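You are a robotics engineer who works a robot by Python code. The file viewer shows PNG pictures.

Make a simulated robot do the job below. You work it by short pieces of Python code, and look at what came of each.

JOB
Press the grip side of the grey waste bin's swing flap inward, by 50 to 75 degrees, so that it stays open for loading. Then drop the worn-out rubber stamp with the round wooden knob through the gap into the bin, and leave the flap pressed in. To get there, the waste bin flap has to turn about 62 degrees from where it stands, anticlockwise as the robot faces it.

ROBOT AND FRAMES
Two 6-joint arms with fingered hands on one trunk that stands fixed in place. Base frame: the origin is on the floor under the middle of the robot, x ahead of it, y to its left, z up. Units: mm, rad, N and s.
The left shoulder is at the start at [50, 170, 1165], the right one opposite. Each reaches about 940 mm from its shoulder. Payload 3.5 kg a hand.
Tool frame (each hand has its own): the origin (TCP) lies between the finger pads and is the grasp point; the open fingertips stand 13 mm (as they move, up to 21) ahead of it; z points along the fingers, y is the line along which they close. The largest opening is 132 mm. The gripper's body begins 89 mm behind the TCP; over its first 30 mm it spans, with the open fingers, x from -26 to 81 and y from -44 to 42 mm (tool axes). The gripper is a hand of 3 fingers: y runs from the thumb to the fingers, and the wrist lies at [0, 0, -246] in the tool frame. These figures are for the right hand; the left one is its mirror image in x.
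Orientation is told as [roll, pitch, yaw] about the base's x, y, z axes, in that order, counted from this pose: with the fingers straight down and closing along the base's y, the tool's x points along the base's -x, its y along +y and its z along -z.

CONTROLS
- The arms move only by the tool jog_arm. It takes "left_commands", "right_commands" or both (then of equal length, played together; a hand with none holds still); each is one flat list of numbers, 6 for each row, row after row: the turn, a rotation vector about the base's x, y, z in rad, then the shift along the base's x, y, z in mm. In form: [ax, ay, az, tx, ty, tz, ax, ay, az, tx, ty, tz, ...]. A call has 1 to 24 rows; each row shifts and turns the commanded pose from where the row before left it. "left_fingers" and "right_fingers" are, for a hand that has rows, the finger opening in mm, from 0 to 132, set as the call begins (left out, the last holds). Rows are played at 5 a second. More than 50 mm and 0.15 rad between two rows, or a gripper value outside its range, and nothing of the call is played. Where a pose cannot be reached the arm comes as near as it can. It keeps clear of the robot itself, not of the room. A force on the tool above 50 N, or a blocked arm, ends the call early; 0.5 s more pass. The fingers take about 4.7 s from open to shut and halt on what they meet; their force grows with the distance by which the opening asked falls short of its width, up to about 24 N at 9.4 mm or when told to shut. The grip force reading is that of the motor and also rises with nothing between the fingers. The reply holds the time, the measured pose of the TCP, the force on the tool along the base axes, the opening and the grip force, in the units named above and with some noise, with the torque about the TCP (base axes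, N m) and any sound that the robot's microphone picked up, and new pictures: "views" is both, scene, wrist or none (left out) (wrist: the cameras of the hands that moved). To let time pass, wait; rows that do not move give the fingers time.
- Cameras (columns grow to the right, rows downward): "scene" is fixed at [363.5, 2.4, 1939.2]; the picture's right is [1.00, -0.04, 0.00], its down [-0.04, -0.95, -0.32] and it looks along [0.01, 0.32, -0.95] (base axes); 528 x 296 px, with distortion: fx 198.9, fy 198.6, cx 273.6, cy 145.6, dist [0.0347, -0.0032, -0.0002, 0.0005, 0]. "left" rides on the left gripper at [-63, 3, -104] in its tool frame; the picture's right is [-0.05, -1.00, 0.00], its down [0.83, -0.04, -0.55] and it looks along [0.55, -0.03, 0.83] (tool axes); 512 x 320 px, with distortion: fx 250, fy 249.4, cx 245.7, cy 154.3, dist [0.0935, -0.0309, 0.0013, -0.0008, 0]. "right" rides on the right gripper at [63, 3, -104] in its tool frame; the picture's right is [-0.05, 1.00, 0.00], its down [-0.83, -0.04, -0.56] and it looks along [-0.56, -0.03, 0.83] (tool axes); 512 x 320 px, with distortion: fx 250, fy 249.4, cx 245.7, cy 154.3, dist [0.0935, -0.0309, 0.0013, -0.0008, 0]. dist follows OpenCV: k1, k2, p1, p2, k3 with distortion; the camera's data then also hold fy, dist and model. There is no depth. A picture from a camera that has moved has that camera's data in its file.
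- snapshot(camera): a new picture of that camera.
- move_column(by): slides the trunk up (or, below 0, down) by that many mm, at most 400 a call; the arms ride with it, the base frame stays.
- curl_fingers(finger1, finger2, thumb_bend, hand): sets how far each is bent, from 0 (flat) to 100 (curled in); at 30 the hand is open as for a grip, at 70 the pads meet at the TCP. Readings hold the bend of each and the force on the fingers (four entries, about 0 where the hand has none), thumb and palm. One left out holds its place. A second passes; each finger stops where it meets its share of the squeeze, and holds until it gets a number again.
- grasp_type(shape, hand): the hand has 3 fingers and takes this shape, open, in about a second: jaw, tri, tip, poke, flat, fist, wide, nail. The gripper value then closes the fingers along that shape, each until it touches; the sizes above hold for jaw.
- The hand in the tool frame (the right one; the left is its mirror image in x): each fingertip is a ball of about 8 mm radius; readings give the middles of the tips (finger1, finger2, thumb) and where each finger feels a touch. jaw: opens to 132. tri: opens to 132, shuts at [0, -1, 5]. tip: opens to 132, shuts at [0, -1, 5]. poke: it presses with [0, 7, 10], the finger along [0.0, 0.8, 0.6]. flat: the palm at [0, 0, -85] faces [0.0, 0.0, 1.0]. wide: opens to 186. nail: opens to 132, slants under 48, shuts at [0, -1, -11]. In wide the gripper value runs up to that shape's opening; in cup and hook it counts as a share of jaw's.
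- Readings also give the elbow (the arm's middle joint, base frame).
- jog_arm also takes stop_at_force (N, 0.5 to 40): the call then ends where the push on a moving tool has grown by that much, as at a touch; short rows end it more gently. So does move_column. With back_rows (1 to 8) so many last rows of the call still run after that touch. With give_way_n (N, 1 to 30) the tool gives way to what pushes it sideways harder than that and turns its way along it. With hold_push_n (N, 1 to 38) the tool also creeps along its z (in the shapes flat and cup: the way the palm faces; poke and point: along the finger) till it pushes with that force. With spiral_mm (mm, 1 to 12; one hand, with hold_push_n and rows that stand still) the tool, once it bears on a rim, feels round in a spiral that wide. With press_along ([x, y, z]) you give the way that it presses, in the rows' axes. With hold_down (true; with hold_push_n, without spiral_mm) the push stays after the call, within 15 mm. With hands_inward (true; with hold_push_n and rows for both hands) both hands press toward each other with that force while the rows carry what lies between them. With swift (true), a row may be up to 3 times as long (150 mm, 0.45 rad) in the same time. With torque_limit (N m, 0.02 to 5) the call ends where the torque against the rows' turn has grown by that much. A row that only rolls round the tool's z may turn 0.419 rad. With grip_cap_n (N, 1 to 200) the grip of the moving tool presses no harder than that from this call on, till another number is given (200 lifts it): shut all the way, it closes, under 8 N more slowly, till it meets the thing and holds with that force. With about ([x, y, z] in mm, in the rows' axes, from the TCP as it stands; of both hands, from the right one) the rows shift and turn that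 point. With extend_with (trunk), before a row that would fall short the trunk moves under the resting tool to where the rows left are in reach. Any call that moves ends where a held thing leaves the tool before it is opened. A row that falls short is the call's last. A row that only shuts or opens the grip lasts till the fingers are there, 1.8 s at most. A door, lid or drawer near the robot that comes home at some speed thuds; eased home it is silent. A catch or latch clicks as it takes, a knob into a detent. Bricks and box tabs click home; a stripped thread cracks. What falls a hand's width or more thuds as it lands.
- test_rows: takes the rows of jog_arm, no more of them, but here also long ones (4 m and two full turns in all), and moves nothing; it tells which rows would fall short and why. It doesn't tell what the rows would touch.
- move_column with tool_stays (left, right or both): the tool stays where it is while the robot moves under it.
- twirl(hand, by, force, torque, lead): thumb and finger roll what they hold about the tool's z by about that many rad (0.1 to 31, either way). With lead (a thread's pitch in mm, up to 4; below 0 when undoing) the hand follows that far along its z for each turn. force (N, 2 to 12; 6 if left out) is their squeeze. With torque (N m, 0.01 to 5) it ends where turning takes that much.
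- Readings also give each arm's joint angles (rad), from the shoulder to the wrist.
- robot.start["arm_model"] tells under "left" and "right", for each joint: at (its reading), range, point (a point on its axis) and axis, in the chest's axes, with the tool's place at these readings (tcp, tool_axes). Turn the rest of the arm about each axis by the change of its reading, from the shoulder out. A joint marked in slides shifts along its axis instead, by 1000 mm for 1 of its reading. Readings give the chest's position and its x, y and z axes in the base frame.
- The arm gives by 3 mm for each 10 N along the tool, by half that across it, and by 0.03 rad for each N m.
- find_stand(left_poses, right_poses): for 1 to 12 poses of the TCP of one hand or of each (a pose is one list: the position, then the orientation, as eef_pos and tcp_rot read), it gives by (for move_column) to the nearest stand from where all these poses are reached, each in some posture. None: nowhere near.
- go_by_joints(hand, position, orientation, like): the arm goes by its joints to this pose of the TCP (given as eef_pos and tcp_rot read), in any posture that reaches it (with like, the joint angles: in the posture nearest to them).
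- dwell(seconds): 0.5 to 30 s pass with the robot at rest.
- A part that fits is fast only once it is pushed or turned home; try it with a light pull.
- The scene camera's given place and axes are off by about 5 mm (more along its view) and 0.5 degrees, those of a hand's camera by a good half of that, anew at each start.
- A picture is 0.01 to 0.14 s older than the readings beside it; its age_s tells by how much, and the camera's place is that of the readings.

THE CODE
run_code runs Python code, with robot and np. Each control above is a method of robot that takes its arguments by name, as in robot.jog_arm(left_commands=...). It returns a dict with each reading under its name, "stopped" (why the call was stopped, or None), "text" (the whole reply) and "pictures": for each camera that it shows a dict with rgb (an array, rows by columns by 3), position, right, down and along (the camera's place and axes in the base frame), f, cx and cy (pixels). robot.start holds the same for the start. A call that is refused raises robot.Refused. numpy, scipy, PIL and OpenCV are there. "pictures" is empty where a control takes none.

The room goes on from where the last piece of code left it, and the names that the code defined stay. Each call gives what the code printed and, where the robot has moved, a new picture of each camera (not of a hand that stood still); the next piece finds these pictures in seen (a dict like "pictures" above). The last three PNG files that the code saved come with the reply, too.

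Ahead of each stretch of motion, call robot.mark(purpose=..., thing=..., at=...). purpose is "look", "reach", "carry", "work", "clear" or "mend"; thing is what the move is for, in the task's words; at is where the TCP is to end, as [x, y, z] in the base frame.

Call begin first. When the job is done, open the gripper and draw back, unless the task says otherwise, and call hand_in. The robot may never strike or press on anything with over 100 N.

Request:
begin()

```text
The code runs in /workdir/runs/start0.
t: 0.0
left_eef_pos: [593.2, 344.5, 1089.5]
left_tcp_rot: [-0.001, 0.003, 0.0]
left_ft_force: [-0.2, 0.7, -0.6]
left_ft_torque: [-0.01, 0.0, -0.01]
left_width: 131.8
left_grip_force: 0.1
left_shape: jaw
left_bend: [30.0, 30.0, 30.0]
left_finger forces: [0.1, 0.0, 0.1, 0.0, 0.1, 0.0]
left_fingertips: [[-11.9, 73.6, 5.3], [12.0, 74.3, 5.6], [0.2, -74.9, 3.6]]
left_joint angles: [0.311, 1.864, 0.0, 0.175, 0.0, -1.864, 1.26]
left_elbow: [501.3, 315.2, 1309.4]
right_eef_pos: [588.3, -158.6, 1166.7]
right_tcp_rot: [0.0, 0.002, 0.0]
right_ft_force: [-0.4, 0.1, 0.3]
right_ft_torque: [0.01, 0.02, 0.0]
right_width: 131.9
right_grip_force: 0.0
right_shape: jaw
right_bend: [30.0, 30.0, 30.0]
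right_finger forces: [0.1, 0.1, 0.0, 0.1, 0.0, 0.1]
right_fingertips: [[12.3, 74.2, 5.2], [-11.3, 74.1, 4.1], [0.4, -74.9, 4.5]]
right_joint angles: [-0.019, 2.004, 0.0, 0.171, 0.0, -2.004, -1.552]
right_elbow: [494.2, -160.2, 1373.9]
trunk travel left (down, up): [-650.0, 60.0]
chest position: [1.7, -0.2, 1164.2]
chest axes: [[1.0, 0.0004, -0.001], [-0.0004, 1.0, -0.0002], [0.001, 0.0002, 1.0]]
at 0 s; pictures: scene, right, left
```

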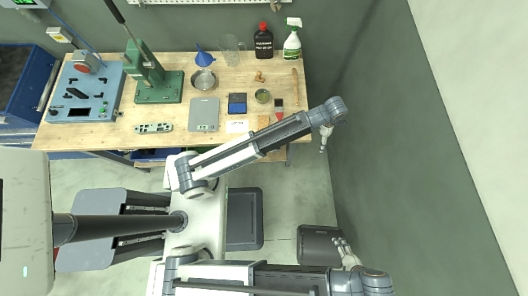

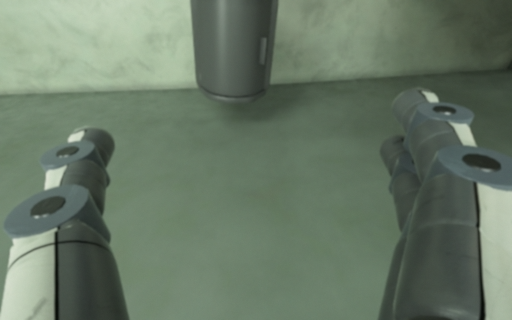

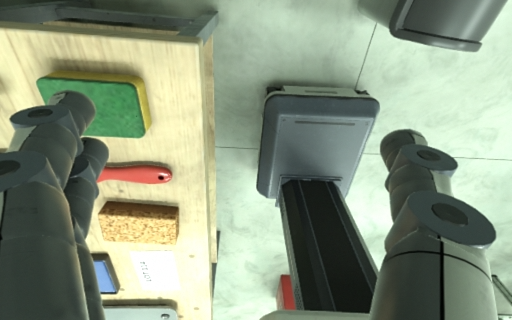

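```python
from PIL import Image
import cv2
print(robot.start.keys())
for k,v in robot.start['pictures'].items():
    print(k,{a:b for a,b in v.items() if a!='rgb'})
print(robot.start['arm_model'])
def up(p,name,s=3,box=None):
    im=Image.fromarray(np.array(p['rgb']).astype(np.uint8))
    if box: im=im.crop(box)
    im=im.resize((int(im.width*s),int(im.height*s)),Image.LANCZOS); im.save(name)
P0=robot.start['pictures']
up(P0['scene'],'s.png',3.5);up(P0['right'],'r.png',3);up(P0['left'],'l.png',3)
```

```text
dict_keys(['stopped', 'text', 't', 'left_eef_pos', 'left_tcp_rot', 'left_ft_force', 'left_ft_torque', 'left_width', 'left_grip_force', 'left_shape', 'left_bend', 'left_finger forces', 'left_fingertips', 'left_joint angles', 'left_elbow', 'right_eef_pos', 'right_tcp_rot', 'right_ft_force', 'right_ft_torque', 'right_width', 'right_grip_force', 'right_shape', 'right_bend', 'right_finger forces', 'right_fingertips', 'right_joint angles', 'right_elbow', 'trunk travel left (down, up)', 'chest position', 'chest axes', 'pictures', 'arm_model'])
scene {'position': array([ 363.5,    2.4, 1939.2]), 'right': array([ 0.9991, -0.0419,  0.    ]), 'down': array([-0.0396, -0.9451, -0.3245]), 'along': array([ 0.0136,  0.3242, -0.9459]), 'f': 198.9, 'cx': 273.6, 'cy': 145.6, 'fy': 198.6, 'dist': array([ 0.0347, -0.0032, -0.0002,  0.0005,  0.    ]), 'model': 'radial', 'age_s': 0.051}
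right {'position': array([ 526. , -156.5, 1272.3]), 'right': array([ 5.010e-02,  9.988e-01, -2.000e-04]), 'down': array([ 0.8315, -0.0416,  0.554 ]), 'along': array([ 0.5533, -0.0279, -0.8325]), 'f': 250.0, 'cx': 245.7, 'cy': 154.3, 'fy': 249.4, 'dist': array([ 0.0935, -0.0309,  0.0013, -0.0008,  0.    ]), 'model': 'radial', 'age_s': 0.044}
left {'position': array([ 655.6,  349.4, 1193.4]), 'right': array([ 5.260e-02, -9.986e-01, -5.000e-04]), 'down': array([-0.83  , -0.044 ,  0.5561]), 'along': array([-0.5553, -0.0289, -0.8311]), 'f': 250.0, 'cx': 245.7, 'cy': 154.3, 'fy': 249.4, 'dist': array([ 0.0935, -0.0309,  0.0013, -0.0008,  0.    ]), 'model': 'radial', 'age_s': 0.049}
{'left': {'at': [0.31084, 1.86384, 0.0, 0.17436, -0.00017, -1.86366, 1.2603], 'range': [[-1.8675, 1.8675], [0.66323, 2.40855], [0.0, 0.0], [0.0, 0.27925], [-2.86234, 2.86234], [-2.00713, 2.00713], [-3.00197, 3.00197]], 'point': [[49.0, 169.8, -129.2], [48.8, 169.7, 0.8], [322.2, 257.6, 87.8], [499.4, 314.5, 144.1], [499.4, 314.5, 144.1], [590.5, 343.8, 173.1], [590.5, 343.8, 108.1]], 'axis': [[-0.001, -0.0002, 1.0], [0.3059, -0.9521, 0.0001], [0.0, 0.0, 0.0], [0.9112, 0.2928, 0.2898], [-0.9112, -0.2928, -0.2898], [0.306, -0.952, -0.0001], [-0.0011, -0.0005, 1.0]], 'slides': [False, False, False, True, False, False, False], 'tcp': [590.8, 343.9, -73.2], 'tool_axes': [[-1.0, -0.0004, -0.0011], [-0.0004, 1.0, 0.0005], [0.0011, 0.0005, -1.0]]}, 'right': {'at': [-0.01972, 2.00416, 0.0, 0.17191, 0.0, -2.00416, -1.5516], 'range': [[-1.8675, 1.8675], [0.66323, 2.40855], [0.0, 0.0], [0.0, 0.27925], [-2.86234, 2.86234], [-2.00713, 2.00713], [-3.00197, 3.00197]], 'point': [[49.0, -170.2, -129.2], [48.8, -170.3, 0.8], [320.9, -164.9, 127.0], [494.9, -161.5, 207.8], [494.9, -161.5, 207.8], [585.6, -159.8, 249.9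], [585.7, -159.8, 184.9]], 'axis': [[0.001, 0.0002, -1.0], [0.0197, -0.9998, -0.0002], [0.0, 0.0, 0.0], [0.9069, 0.0178, 0.4209], [0.9069, 0.0178, 0.4209], [0.0197, -0.9998, -0.0002], [0.0011, 0.0002, -1.0]], 'slides': [False, False, False, True, False, False, False], 'tcp': [585.9, -159.7, 3.5], 'tool_axes': [[-1.0, -0.0004, -0.0011], [-0.0004, 1.0, 0.0002], [0.0011, 0.0002, -1.0]]}}
at 0 s; pictures: s.png, r.png, l.png
```

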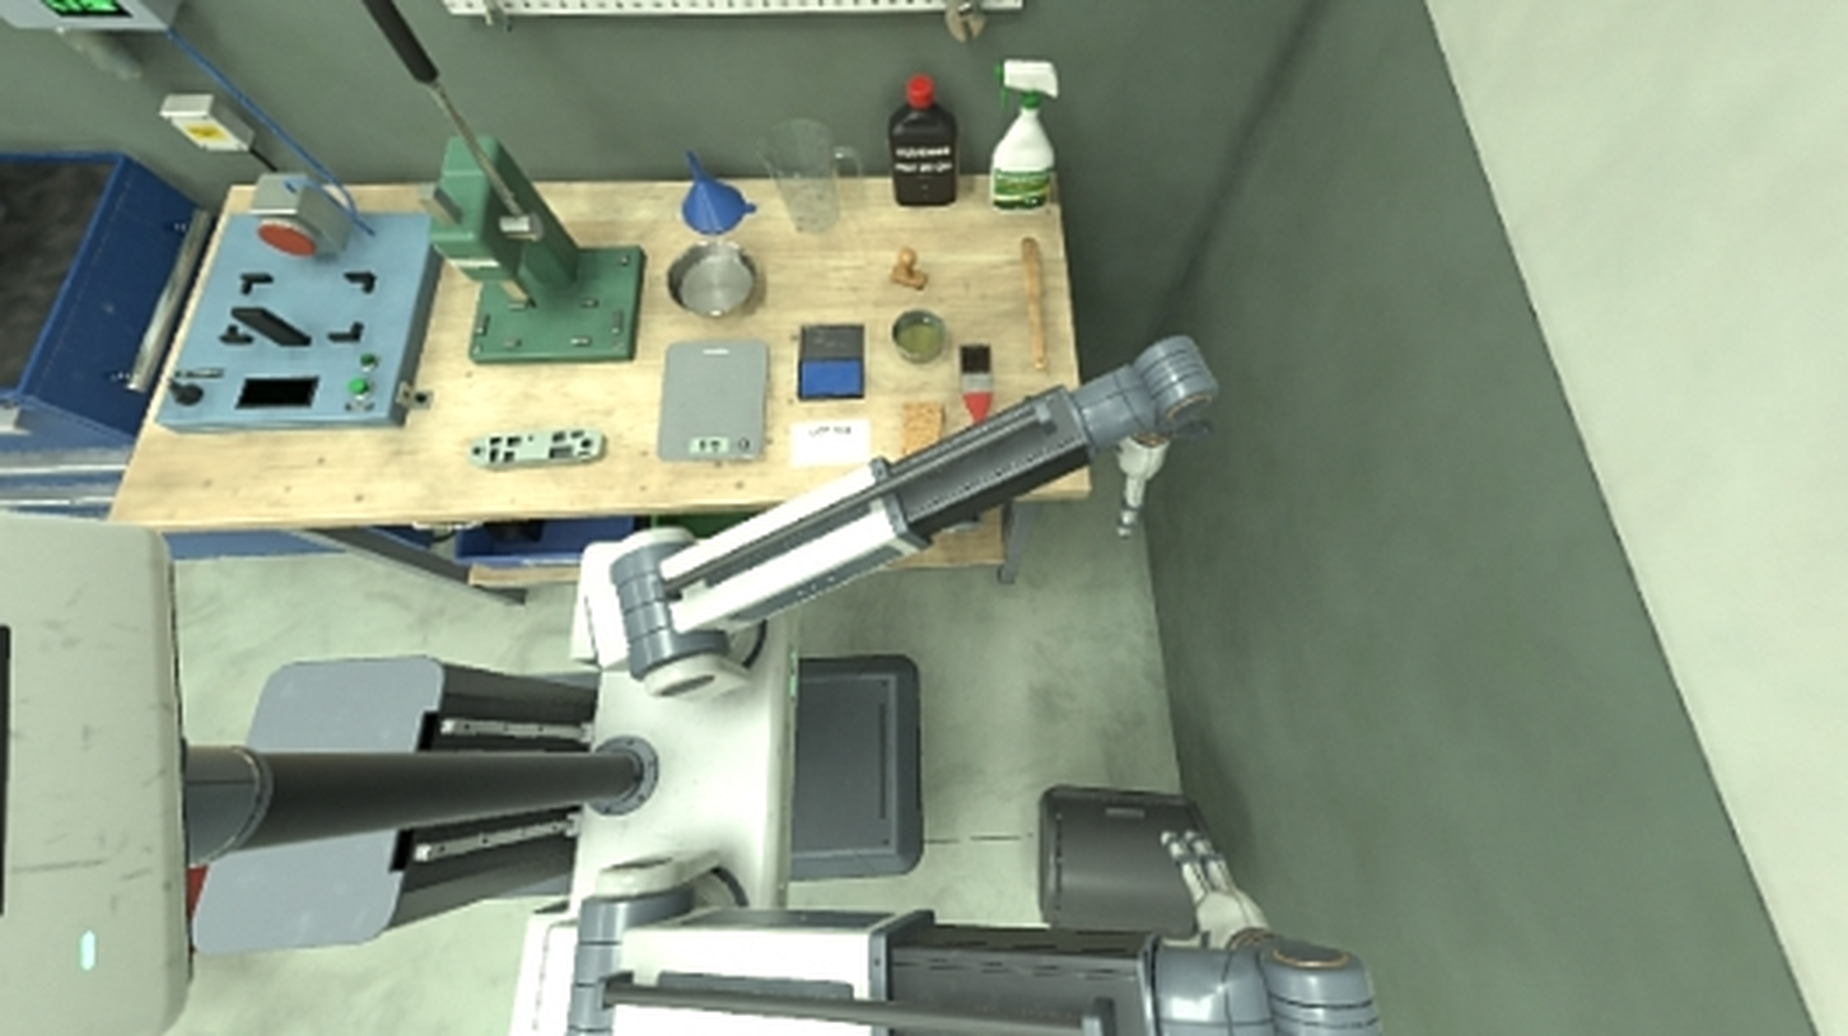

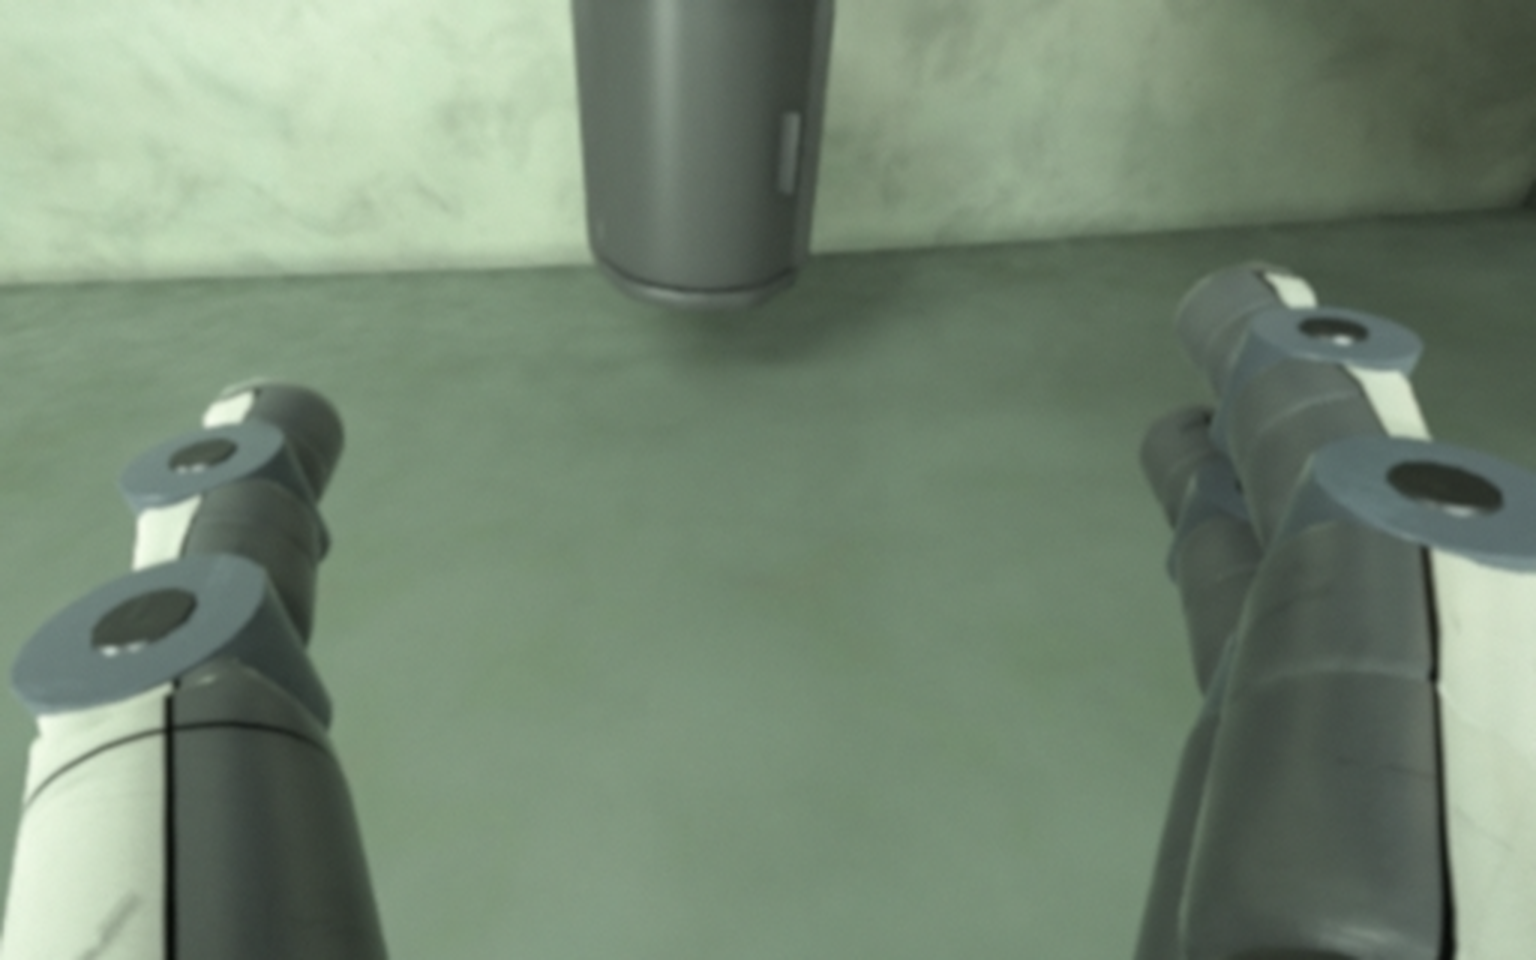

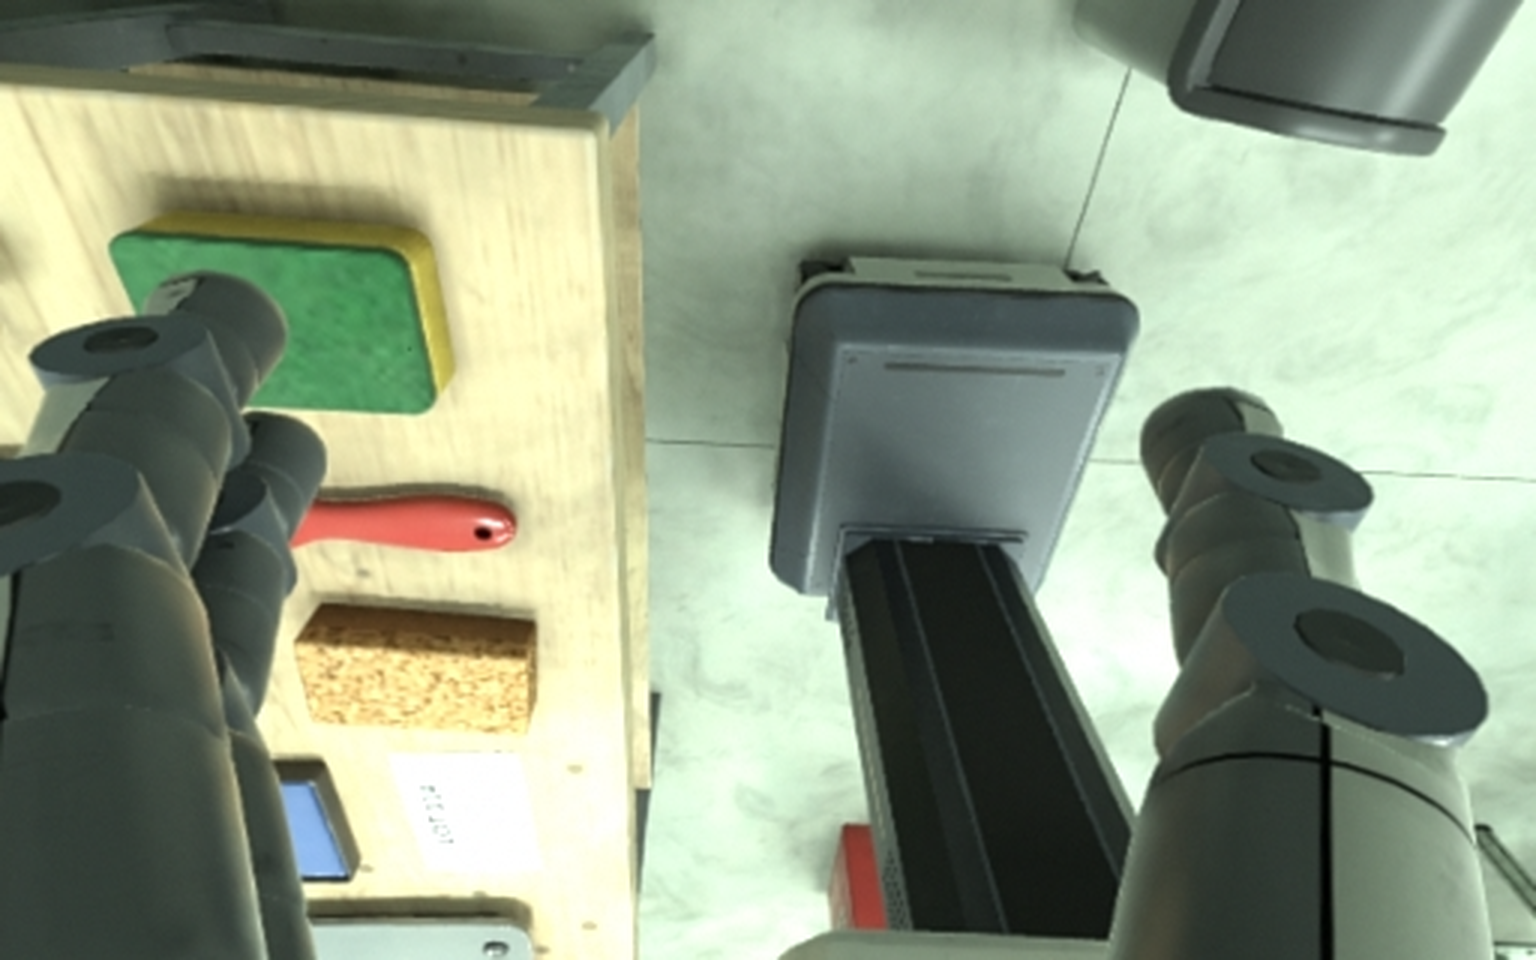

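```python
def avg(cam,n=6):
    ps=[]
    for i in range(n):
        r=robot.snapshot(camera=cam); ps.append(r['pictures'][cam])
    p=dict(ps[-1]); p['rgb']=np.mean([q['rgb'].astype(float) for q in ps],0)
    for k in ['position','right','down','along']: p[k]=np.mean([q[k] for q in ps],0)
    return p
S0=avg('scene');R0=avg('right');L0=avg('left')
def K(p): return np.array([[p['f'],0,p['cx']],[0,p['fy'],p['cy']],[0,0,1.]])
def Rm(p): return np.array([p['right'],p['down'],p['along']])
def ray(p,u,v):
    x=cv2.undistortPoints(np.array([[[u,v]]],float),K(p),np.array(p['dist'])).ravel()
    d=Rm(p).T@np.array([x[0],x[1],1]); return d/np.linalg.norm(d)
def onz(p,u,v,z):
    d=ray(p,u,v); o=np.array(p['position']); return o+d*(z-o[2])/d[2]
def proj(p,X):
    X=np.atleast_2d(np.array(X,float)); c=(X-p['position'])@Rm(p).T
    return cv2.projectPoints(c,np.zeros(3),np.zeros(3),K(p),np.array(p['dist']))[0].reshape(-1,2)
def tri(*obs):
    A=np.zeros((3,3));b=np.zeros(3)
    for p,u,v in obs:
        d=ray(p,u,v);M=np.eye(3)-np.outer(d,d);A+=M;b+=M@p['position']
    X=np.linalg.solve(A,b)
    return X,[np.round(proj(p,X)[0]-[u,v],1) for p,u,v in obs]
from PIL import ImageDraw
def zoom(p,name,box,s,gam=1.0,pts=None,lines=None,step=10):
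    a=np.clip(p['rgb'],0,255)/255.; a=(a**gam*255).astype(np.uint8)
    im=Image.fromarray(a).crop(box); im=im.resize((im.width*s,im.height*s),Image.BICUBIC)
    d=ImageDraw.Draw(im)
    f=lambda u,v:((u-box[0]+.5)*s,(v-box[1]+.5)*s)
    for u in range((box[0]//step+1)*step,box[2],step):
        x,_=f(u,0); d.line([x,0,x,8],fill='yellow'); d.text((x+2,8),str(u),fill='red')
    for v in range((box[1]//step+1)*step,box[3],step):
        _,y=f(0,v); d.line([0,y,8,y],fill='yellow'); d.text((10,y-5),str(v),fill='red')
    if pts is not None:
        for u,v in pts:
            x,y=f(u,v); d.ellipse([x-3,y-3,x+3,y+3],outline='red')
    if lines is not None:
        for l in lines: d.line([f(u,v) for u,v in l],fill='red')
    im.save(name)
np.set_printoptions(precision=2,suppress=True)
zoom(S0,'a.png',(280,210,370,280),14,0.6)
zoom(S0,'b.png',(220,50,310,125),14,1)
zoom(R0,'c.png',(170,0,300,120),9,0.7)
```

```text
at 0 s; pictures: a.png, b.png, c.png
```

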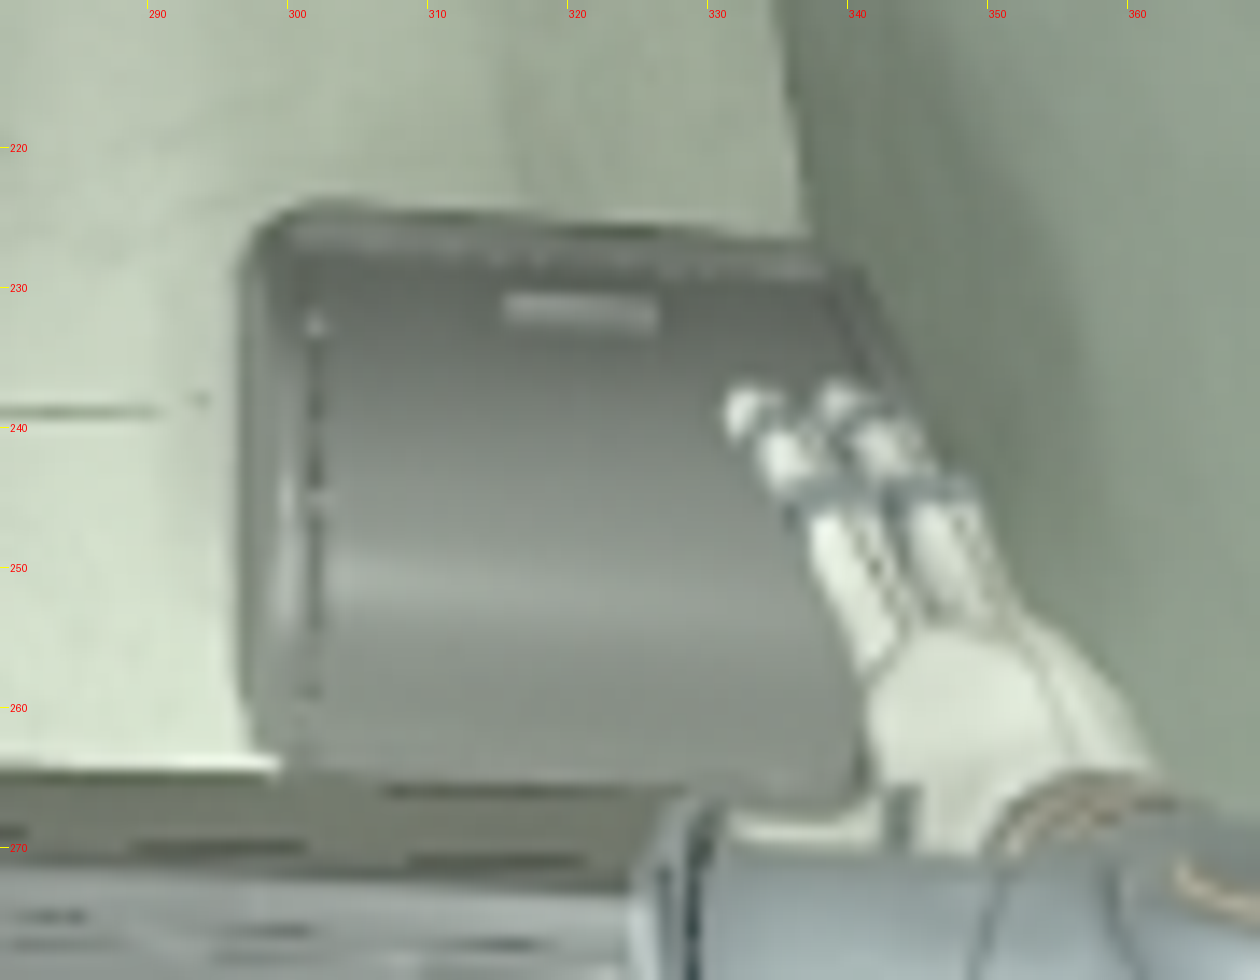

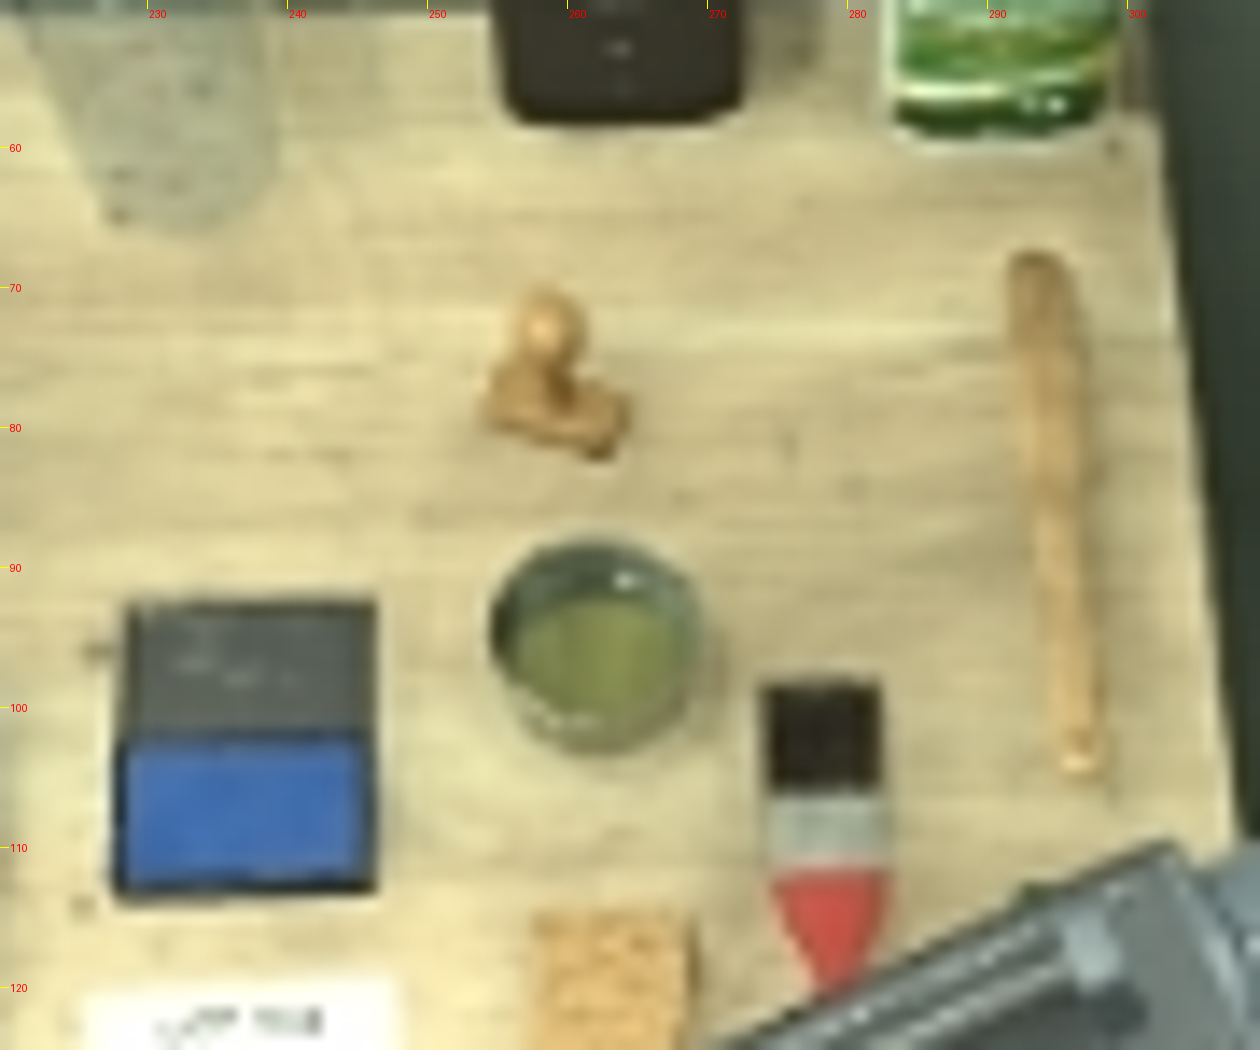

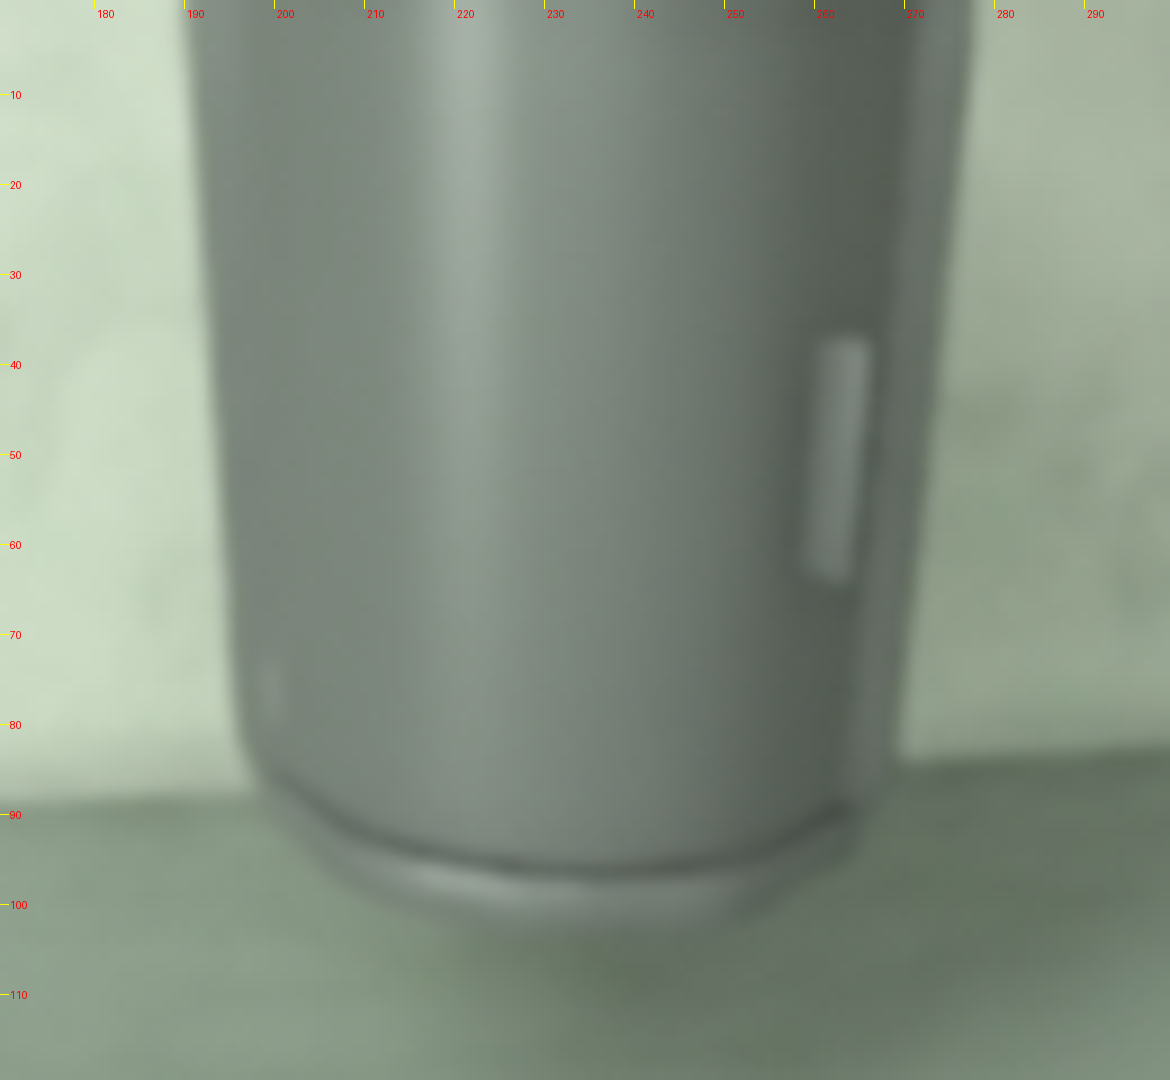

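```python
zoom(L0,'a.png',(345,0,512,70),9,0.6)
print('grip near',tri((S0,315.5,231.5),(R0,263.5,37)))
print('grip far',tri((S0,326.3,232.2),(R0,261.5,64)))
print('wall',onz(R0,180,88.2,0),onz(R0,290,83,0),onz(S0,335.5,215,0))
zoom(L0,'b.png',(0,0,256,320),4,1,step=20)
zoom(S0,'c.png',(180,90,330,170),9,1)
```

```text
grip near (array([ 640.06, -115.03,  511.36]), [array([ 1. , -0.2]), array([-0.5, -2.6])])
grip far (array([ 702.61, -120.94,  542.4 ]), [array([1. , 0.1]), array([ 0.2, -2.4])])
wall [ 945.51 -516.06    0.  ] [945.64  48.43   0.  ] [928.46 -27.98   0.  ]
at 0 s; pictures: a.png, b.png, c.png
```

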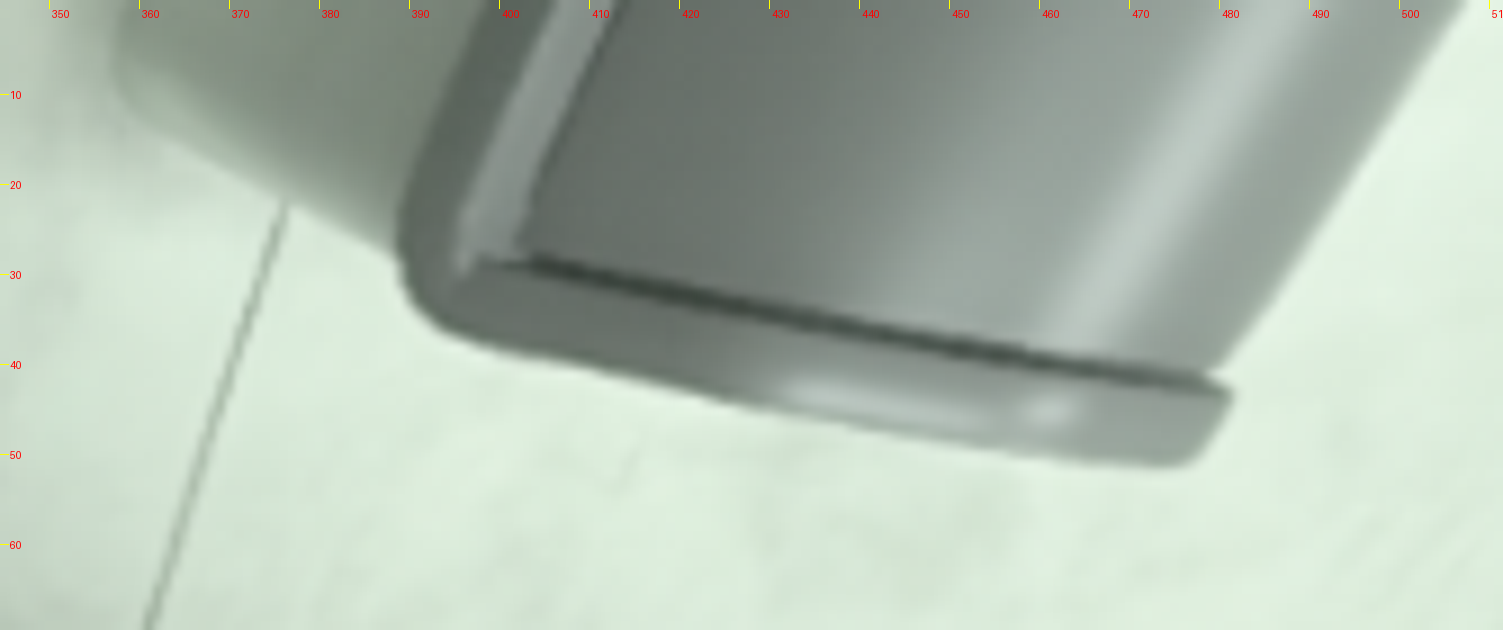

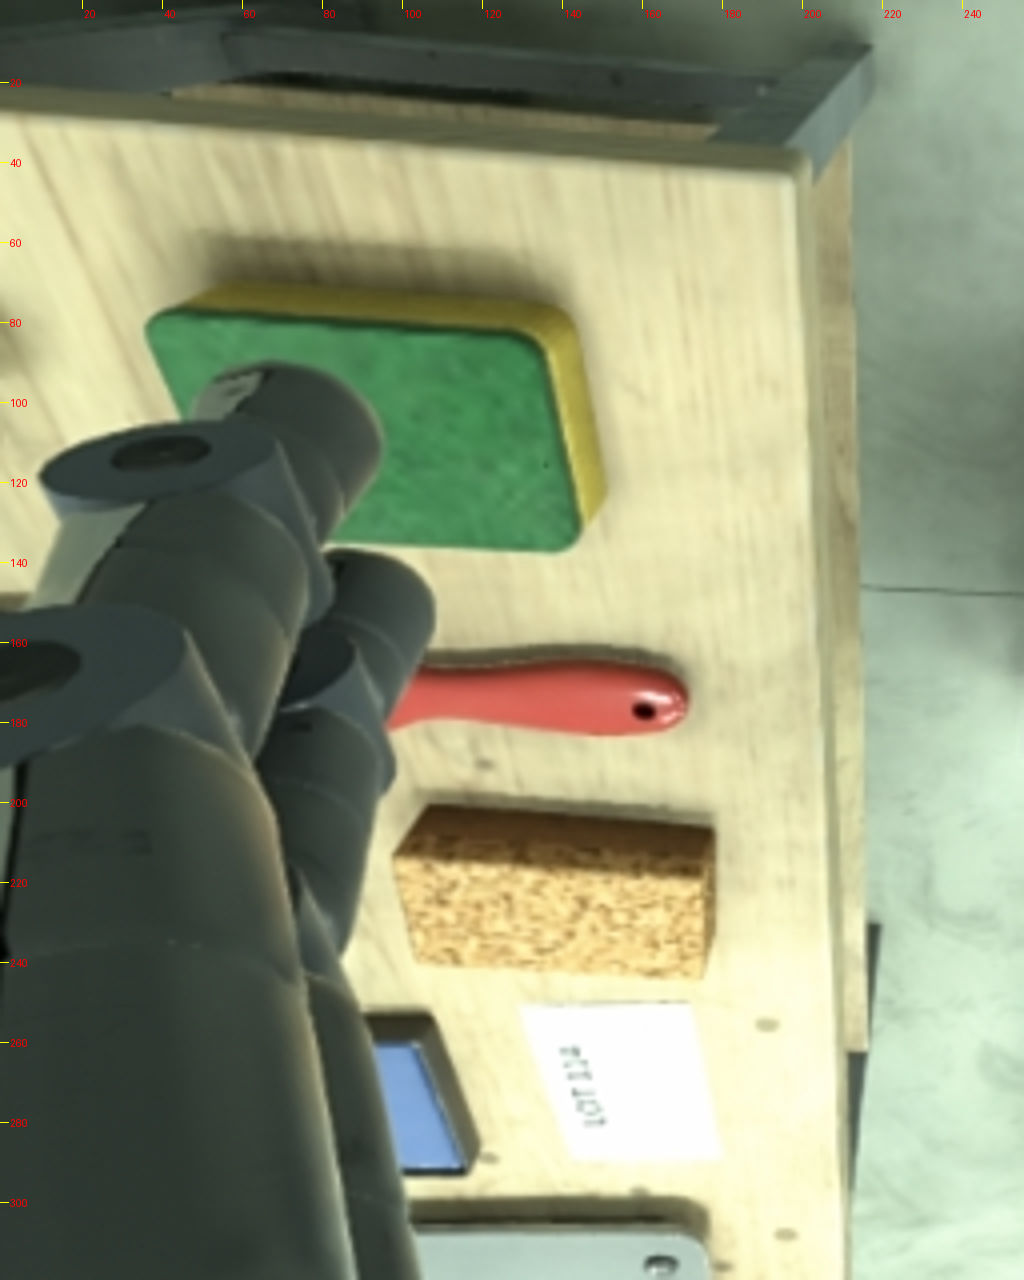

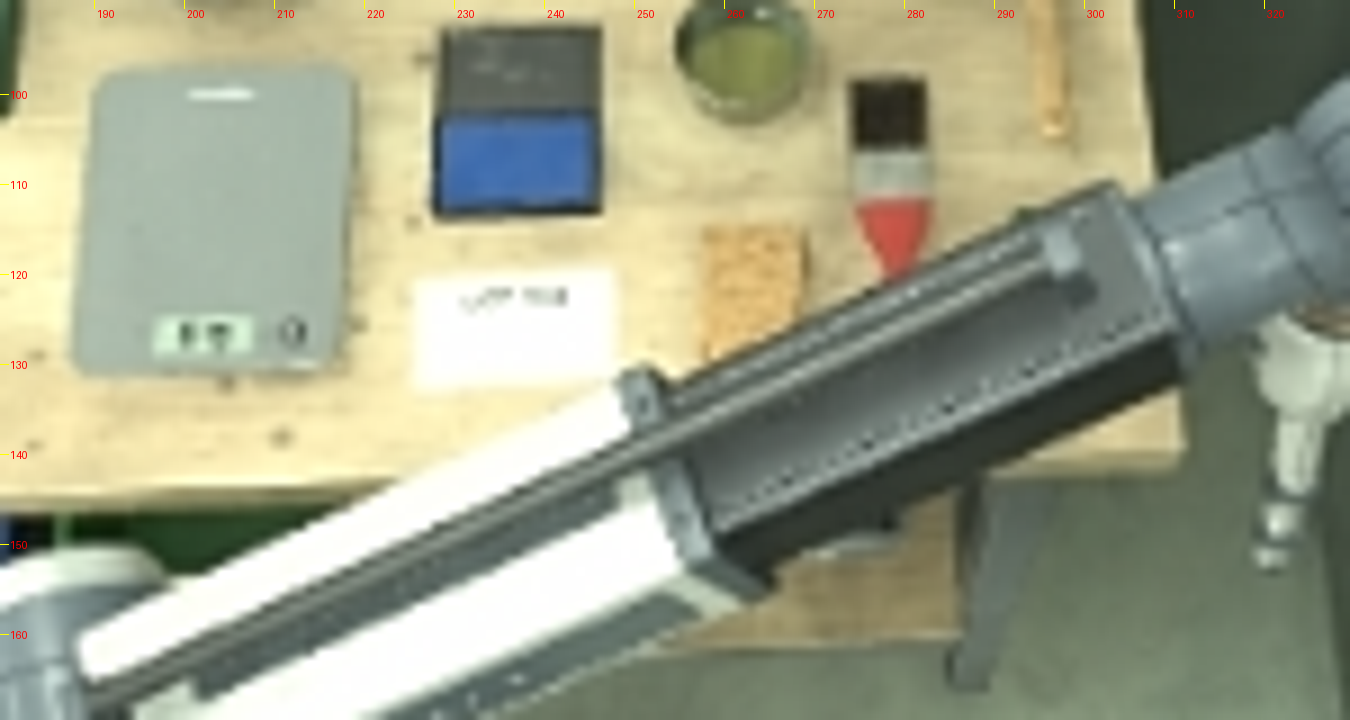

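```python
print('corner',tri((S0,311,139.3),(L0,198,44)))
print('card',tri((S0,247.7,119.2),(L0,129.5,250.5)))
print('card',tri((S0,225.7,120.3),(L0,143,289.5)))
print('card',tri((S0,225.5,133),(L0,180,289)))
print('knot',tri((S0,210.7,138),(L0,196,308)))
print('knot',tri((S0,225.3,114.2),(L0,121.5,289)))
print('btn',tri((S0,211.8,126.5),(L0,164.5,316)))
print('cork',tri((S0,268.3,114.7),(L0,98,214)))
# bin
print('flap corner',tri((S0,301.7,227.5),(L0,402,28)))
def onx(p,u,v,x):
    d=ray(p,u,v); o=np.array(p['position']); return o+d*(x-o[0])/d[0]
for uv in [(402,28),(420,32),(440,35.8),(460,39.3),(478,42)]:
    print(uv,[onz(L0,*uv,z) for z in (480,520,560,600)])
for uv in [(301.7,227.5),(302,236),(302,246),(301.8,258)]:
    print(uv,[onz(S0,*uv,z) for z in (480,520,560,600)])
for uv in [(264,89),(254,94.5),(236,96.5),(218,94.5),(208,91),(200,85.5)]:
    print(uv,[onx(R0,*uv,x) for x in (780,790,800,810)])
```

```text
corner (array([594.52, 401.2 , 867.4 ]), [array([-0.2, -0.3]), array([ 1.7, -0.9])])
card (array([235.51, 534.8 , 896.91]), [array([ 0. , -1.1]), array([ 3.8, -1.1])])
card (array([108.63, 530.74, 898.69]), [array([ 0. , -0.9]), array([ 2.7, -1. ])])
card (array([109.13, 453.63, 896.83]), [array([-0.1, -1.2]), array([ 3.2, -1.3])])
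knot (array([ 27.02, 425.73, 894.83]), [array([-0.1, -0.9]), array([ 2.2, -1. ])])
knot (array([104.32, 574.45, 894.77]), [array([ 0.1, -1.2]), array([ 3.8, -1.3])])
btn (array([ 35.76, 488.67, 914.77]), [array([-0. , -1.2]), array([ 3.2, -1.3])])
cork (array([356.96, 546.8 , 921.61]), [array([ 0.2, -1.2]), array([ 5.6, -0.9])])
flap corner (array([564.72, -98.5 , 377.78]), [array([0.3, 0.2]), array([-0.7,  0.8])])
(402, 28) [array([577.94, -43.44, 480.  ]), array([582.3 , -21.41, 520.  ]), array([586.65,   0.62, 560.  ]), array([591.  ,  22.64, 600.  ])]
(420, 32) [array([570.38, -90.84, 480.  ]), array([575.16, -66.15, 520.  ]), array([579.94, -41.47, 560.  ]), array([584.72, -16.79, 600.  ])]
(440, 35.8) [array([ 563.3, -143.3,  480. ]), array([ 568.47, -115.67,  520.  ]), array([573.65, -88.05, 560.  ]), array([578.82, -60.42, 600.  ])]
(460, 39.3) [array([ 556.85, -195.85,  480.  ]), array([ 562.39, -165.28,  520.  ]), array([ 567.92, -134.71,  560.  ]), array([ 573.46, -104.13,  600.  ])]
(478, 42) [array([ 552.1 , -242.97,  480.  ]), array([ 557.9 , -209.76,  520.  ]), array([ 563.7 , -176.54,  560.  ]), array([ 569.51, -143.33,  600.  ])]
(301.7, 227.5) [array([549.52, -90.91, 480.  ]), array([544.42, -88.35, 520.  ]), array([539.32, -85.8 , 560.  ]), array([534.22, -83.24, 600.  ])]
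(302, 236) [array([ 546.72, -142.83,  480.  ]), array([ 541.7 , -138.85,  520.  ]), array([ 536.68, -134.87,  560.  ]), array([ 531.66, -130.89,  600.  ])]
(302, 246) [array([ 541.21, -201.96,  480.  ]), array([ 536.33, -196.36,  520.  ]), array([ 531.46, -190.76,  560.  ]), array([ 526.59, -185.16,  600.  ])]
(301.8, 258) [array([ 533.5 , -270.32,  480.  ]), array([ 528.84, -262.85,  520.  ]), array([ 524.18, -255.37,  560.  ]), array([ 519.52, -247.9 ,  600.  ])]
(264, 89) [array([ 780.  , -114.96,  543.52]), array([ 790.  , -113.32,  514.83]), array([ 800.  , -111.69,  486.14]), array([ 810.  , -110.05,  457.44])]
(254, 94.5) [array([ 780.  , -145.75,  584.81]), array([ 790.  , -145.33,  557.75]), array([ 800.  , -144.9 ,  530.68]), array([ 810.  , -144.48,  503.62])]
(236, 96.5) [array([ 780.  , -196.66,  593.71]), array([ 790.  , -198.24,  566.99]), array([ 800.  , -199.82,  540.28]), array([ 810.  , -201.4 ,  513.56])]
(218, 94.5) [array([ 780.  , -249.49,  571.28]), array([ 790.  , -253.15,  543.68]), array([ 800.  , -256.81,  516.08]), array([ 810.  , -260.47,  488.48])]
(208, 91) [array([ 780.  , -282.56,  537.91]), array([ 790.  , -287.52,  508.99]), array([ 800.  , -292.48,  480.08]), array([ 810.  , -297.45,  451.17])]
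(200, 85.5) [array([ 780. , -314.7,  483.5]), array([ 790.  , -320.93,  452.45]), array([ 800.  , -327.16,  421.39]), array([ 810.  , -333.38,  390.33])]
at 0 s; pictures: none, as the robot has not moved
```

```python
from scipy.spatial.transform import Rotation as Rot
print('base',[onz(S0,*uv,915) for uv in [(254,79),(262.8,81.8),(264.5,78),(255.6,75.3)]])
print('knob',[onz(S0,258.6,72.9,z) for z in (940,950,960,970)])
print('bottle',onz(S0,264,58.5,900),'jug',onz(S0,233,66,900),'tin',onz(S0,262,96,930),'spray',onz(S0,290,59.5,900))
R00=np.diag([-1.,1,-1])
def Rt(rpy): return Rot.from_euler('xyz',rpy).as_matrix()@R00
def rpy_of(R): return Rot.from_matrix(R@R00.T).as_euler('xyz')
st=robot.start
for h in ['left','right']:
    T=np.array(st[h+'_eef_pos'])+np.array(st[h+'_fingertips'])@Rt(st[h+'_tcp_rot']).T
    print(h,proj(S0,T))
print(robot.find_stand(left_poses=[[315,785,960,0,0,-0.3]])['text'])
print(robot.test_rows(left_commands=[0,0,-0.3,-278,440,-20, 0,0,0,0,0,-115])['text'])
```

```text
base [array([276.34, 789.81, 915.  ]), array([329.65, 767.4 , 915.  ]), array([340.76, 794.49, 915.  ]), array([286.5 , 816.48, 915.  ])]
knob [array([306.73, 813.2 , 940.  ]), array([307.29, 805.09, 950.  ]), array([307.86, 796.97, 960.  ]), array([308.43, 788.86, 970.  ])]
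bottle [341.35 955.55 900.  ] jug [142.99 904.43 900.  ] tin [323.02 658.2  930.  ] spray [508.36 940.44 900.  ]
left [[320.78 119.32]
 [315.72 119.41]
 [322.09 148.98]]
right [[334.72 237.67]
 [341.51 237.49]
 [345.48 288.39]]
by: None
every row is in reach
left fingertips at the last pose, as now bent (base frame): [[347.0, 851.0, 951.0], [324.0, 858.0, 951.0], [292.0, 712.0, 952.0]]
at 0 s; pictures: scene
```

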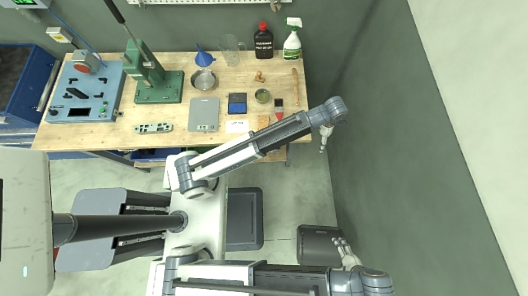

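```python
last=dict(robot.start)
def show(r,h):
    print('stopped',r['stopped'],'t',r['t'])
    for k in ['eef_pos','tcp_rot','ft_force','ft_torque','width','grip_force','finger forces','fingertips','joint angles']:
        print(' ',h,k,r.get(h+'_'+k))
def pose(h): return np.array(last[h+'_eef_pos'],float),Rt(last[h+'_tcp_rot'])
def ease(n):
    t=(np.arange(n)+.5)/n; w=np.minimum(1,np.minimum(t,1-t)/0.28); w=np.sin(w*np.pi/2)
    return np.r_[0,np.cumsum(w)/w.sum()]
from math import comb
def rows_to(h,p1,R1=None,via=(),v=42,w=0.12,nmin=3,start=None):
    p0,R0_=start if start else pose(h)
    if R1 is None: R1=R0_
    C=np.array([p0,*via,p1],float); m=len(C)-1; tt=np.linspace(0,1,400)
    B=sum(comb(m,i)*((1-tt)**(m-i)*tt**i)[:,None]*C[i] for i in range(m+1))
    L=np.r_[0,np.cumsum(np.linalg.norm(np.diff(B,axis=0),axis=1))]
    rv=Rot.from_matrix(R1@R0_.T).as_rotvec(); n=nmin
    while True:
        s=ease(n); d=np.diff(s).max()
        if d*L[-1]<=v and d*np.linalg.norm(rv)<=w: break
        n+=1
    P=np.array([np.interp(s*L[-1],L,B[:,i]) for i in range(3)]).T
    return np.c_[np.diff(s)[:,None]*rv,np.diff(P,axis=0)]
def jog(h,rows,fingers=None,**kw):
    a={h+'_commands':[float(x) for x in np.ravel(rows)]}
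    if fingers is not None: a[h+'_fingers']=fingers
    r=robot.jog_arm(**a,**kw); last.update(r); show(r,h); return r
tgt=[330,795,1065]
rows=rows_to('left',tgt,Rt([0,0,-0.38]));print(len(rows))
robot.mark(purpose='reach',thing='rubber stamp with the round wooden knob',at=tgt)
r=jog('left',rows,fingers=70)
L1=avg('left',4);S1=avg('scene',4)
zoom(L1,'a.png',(0,0,512,320),3,step=20)
```

```text
16
stopped None t 3.9
  left eef_pos [327.7, 794.3, 1065.5]
  left tcp_rot [0.009, -0.002, -0.38]
  left ft_force [-0.4, 0.3, -0.4]
  left ft_torque [0.01, -0.01, 0.02]
  left width 69.4
  left grip_force 0.1
  left finger forces [0.0, 0.1, 0.1, 0.1, 0.0, 0.0]
  left fingertips [[-11.3, 43.3, 5.3], [11.4, 42.6, 6.0], [0.5, -43.8, 3.8]]
  left joint angles [1.152, 1.785, 0.0, 0.276, 0.002, -1.775, 0.038]
at 4 s; pictures: scene, left, a.png
```

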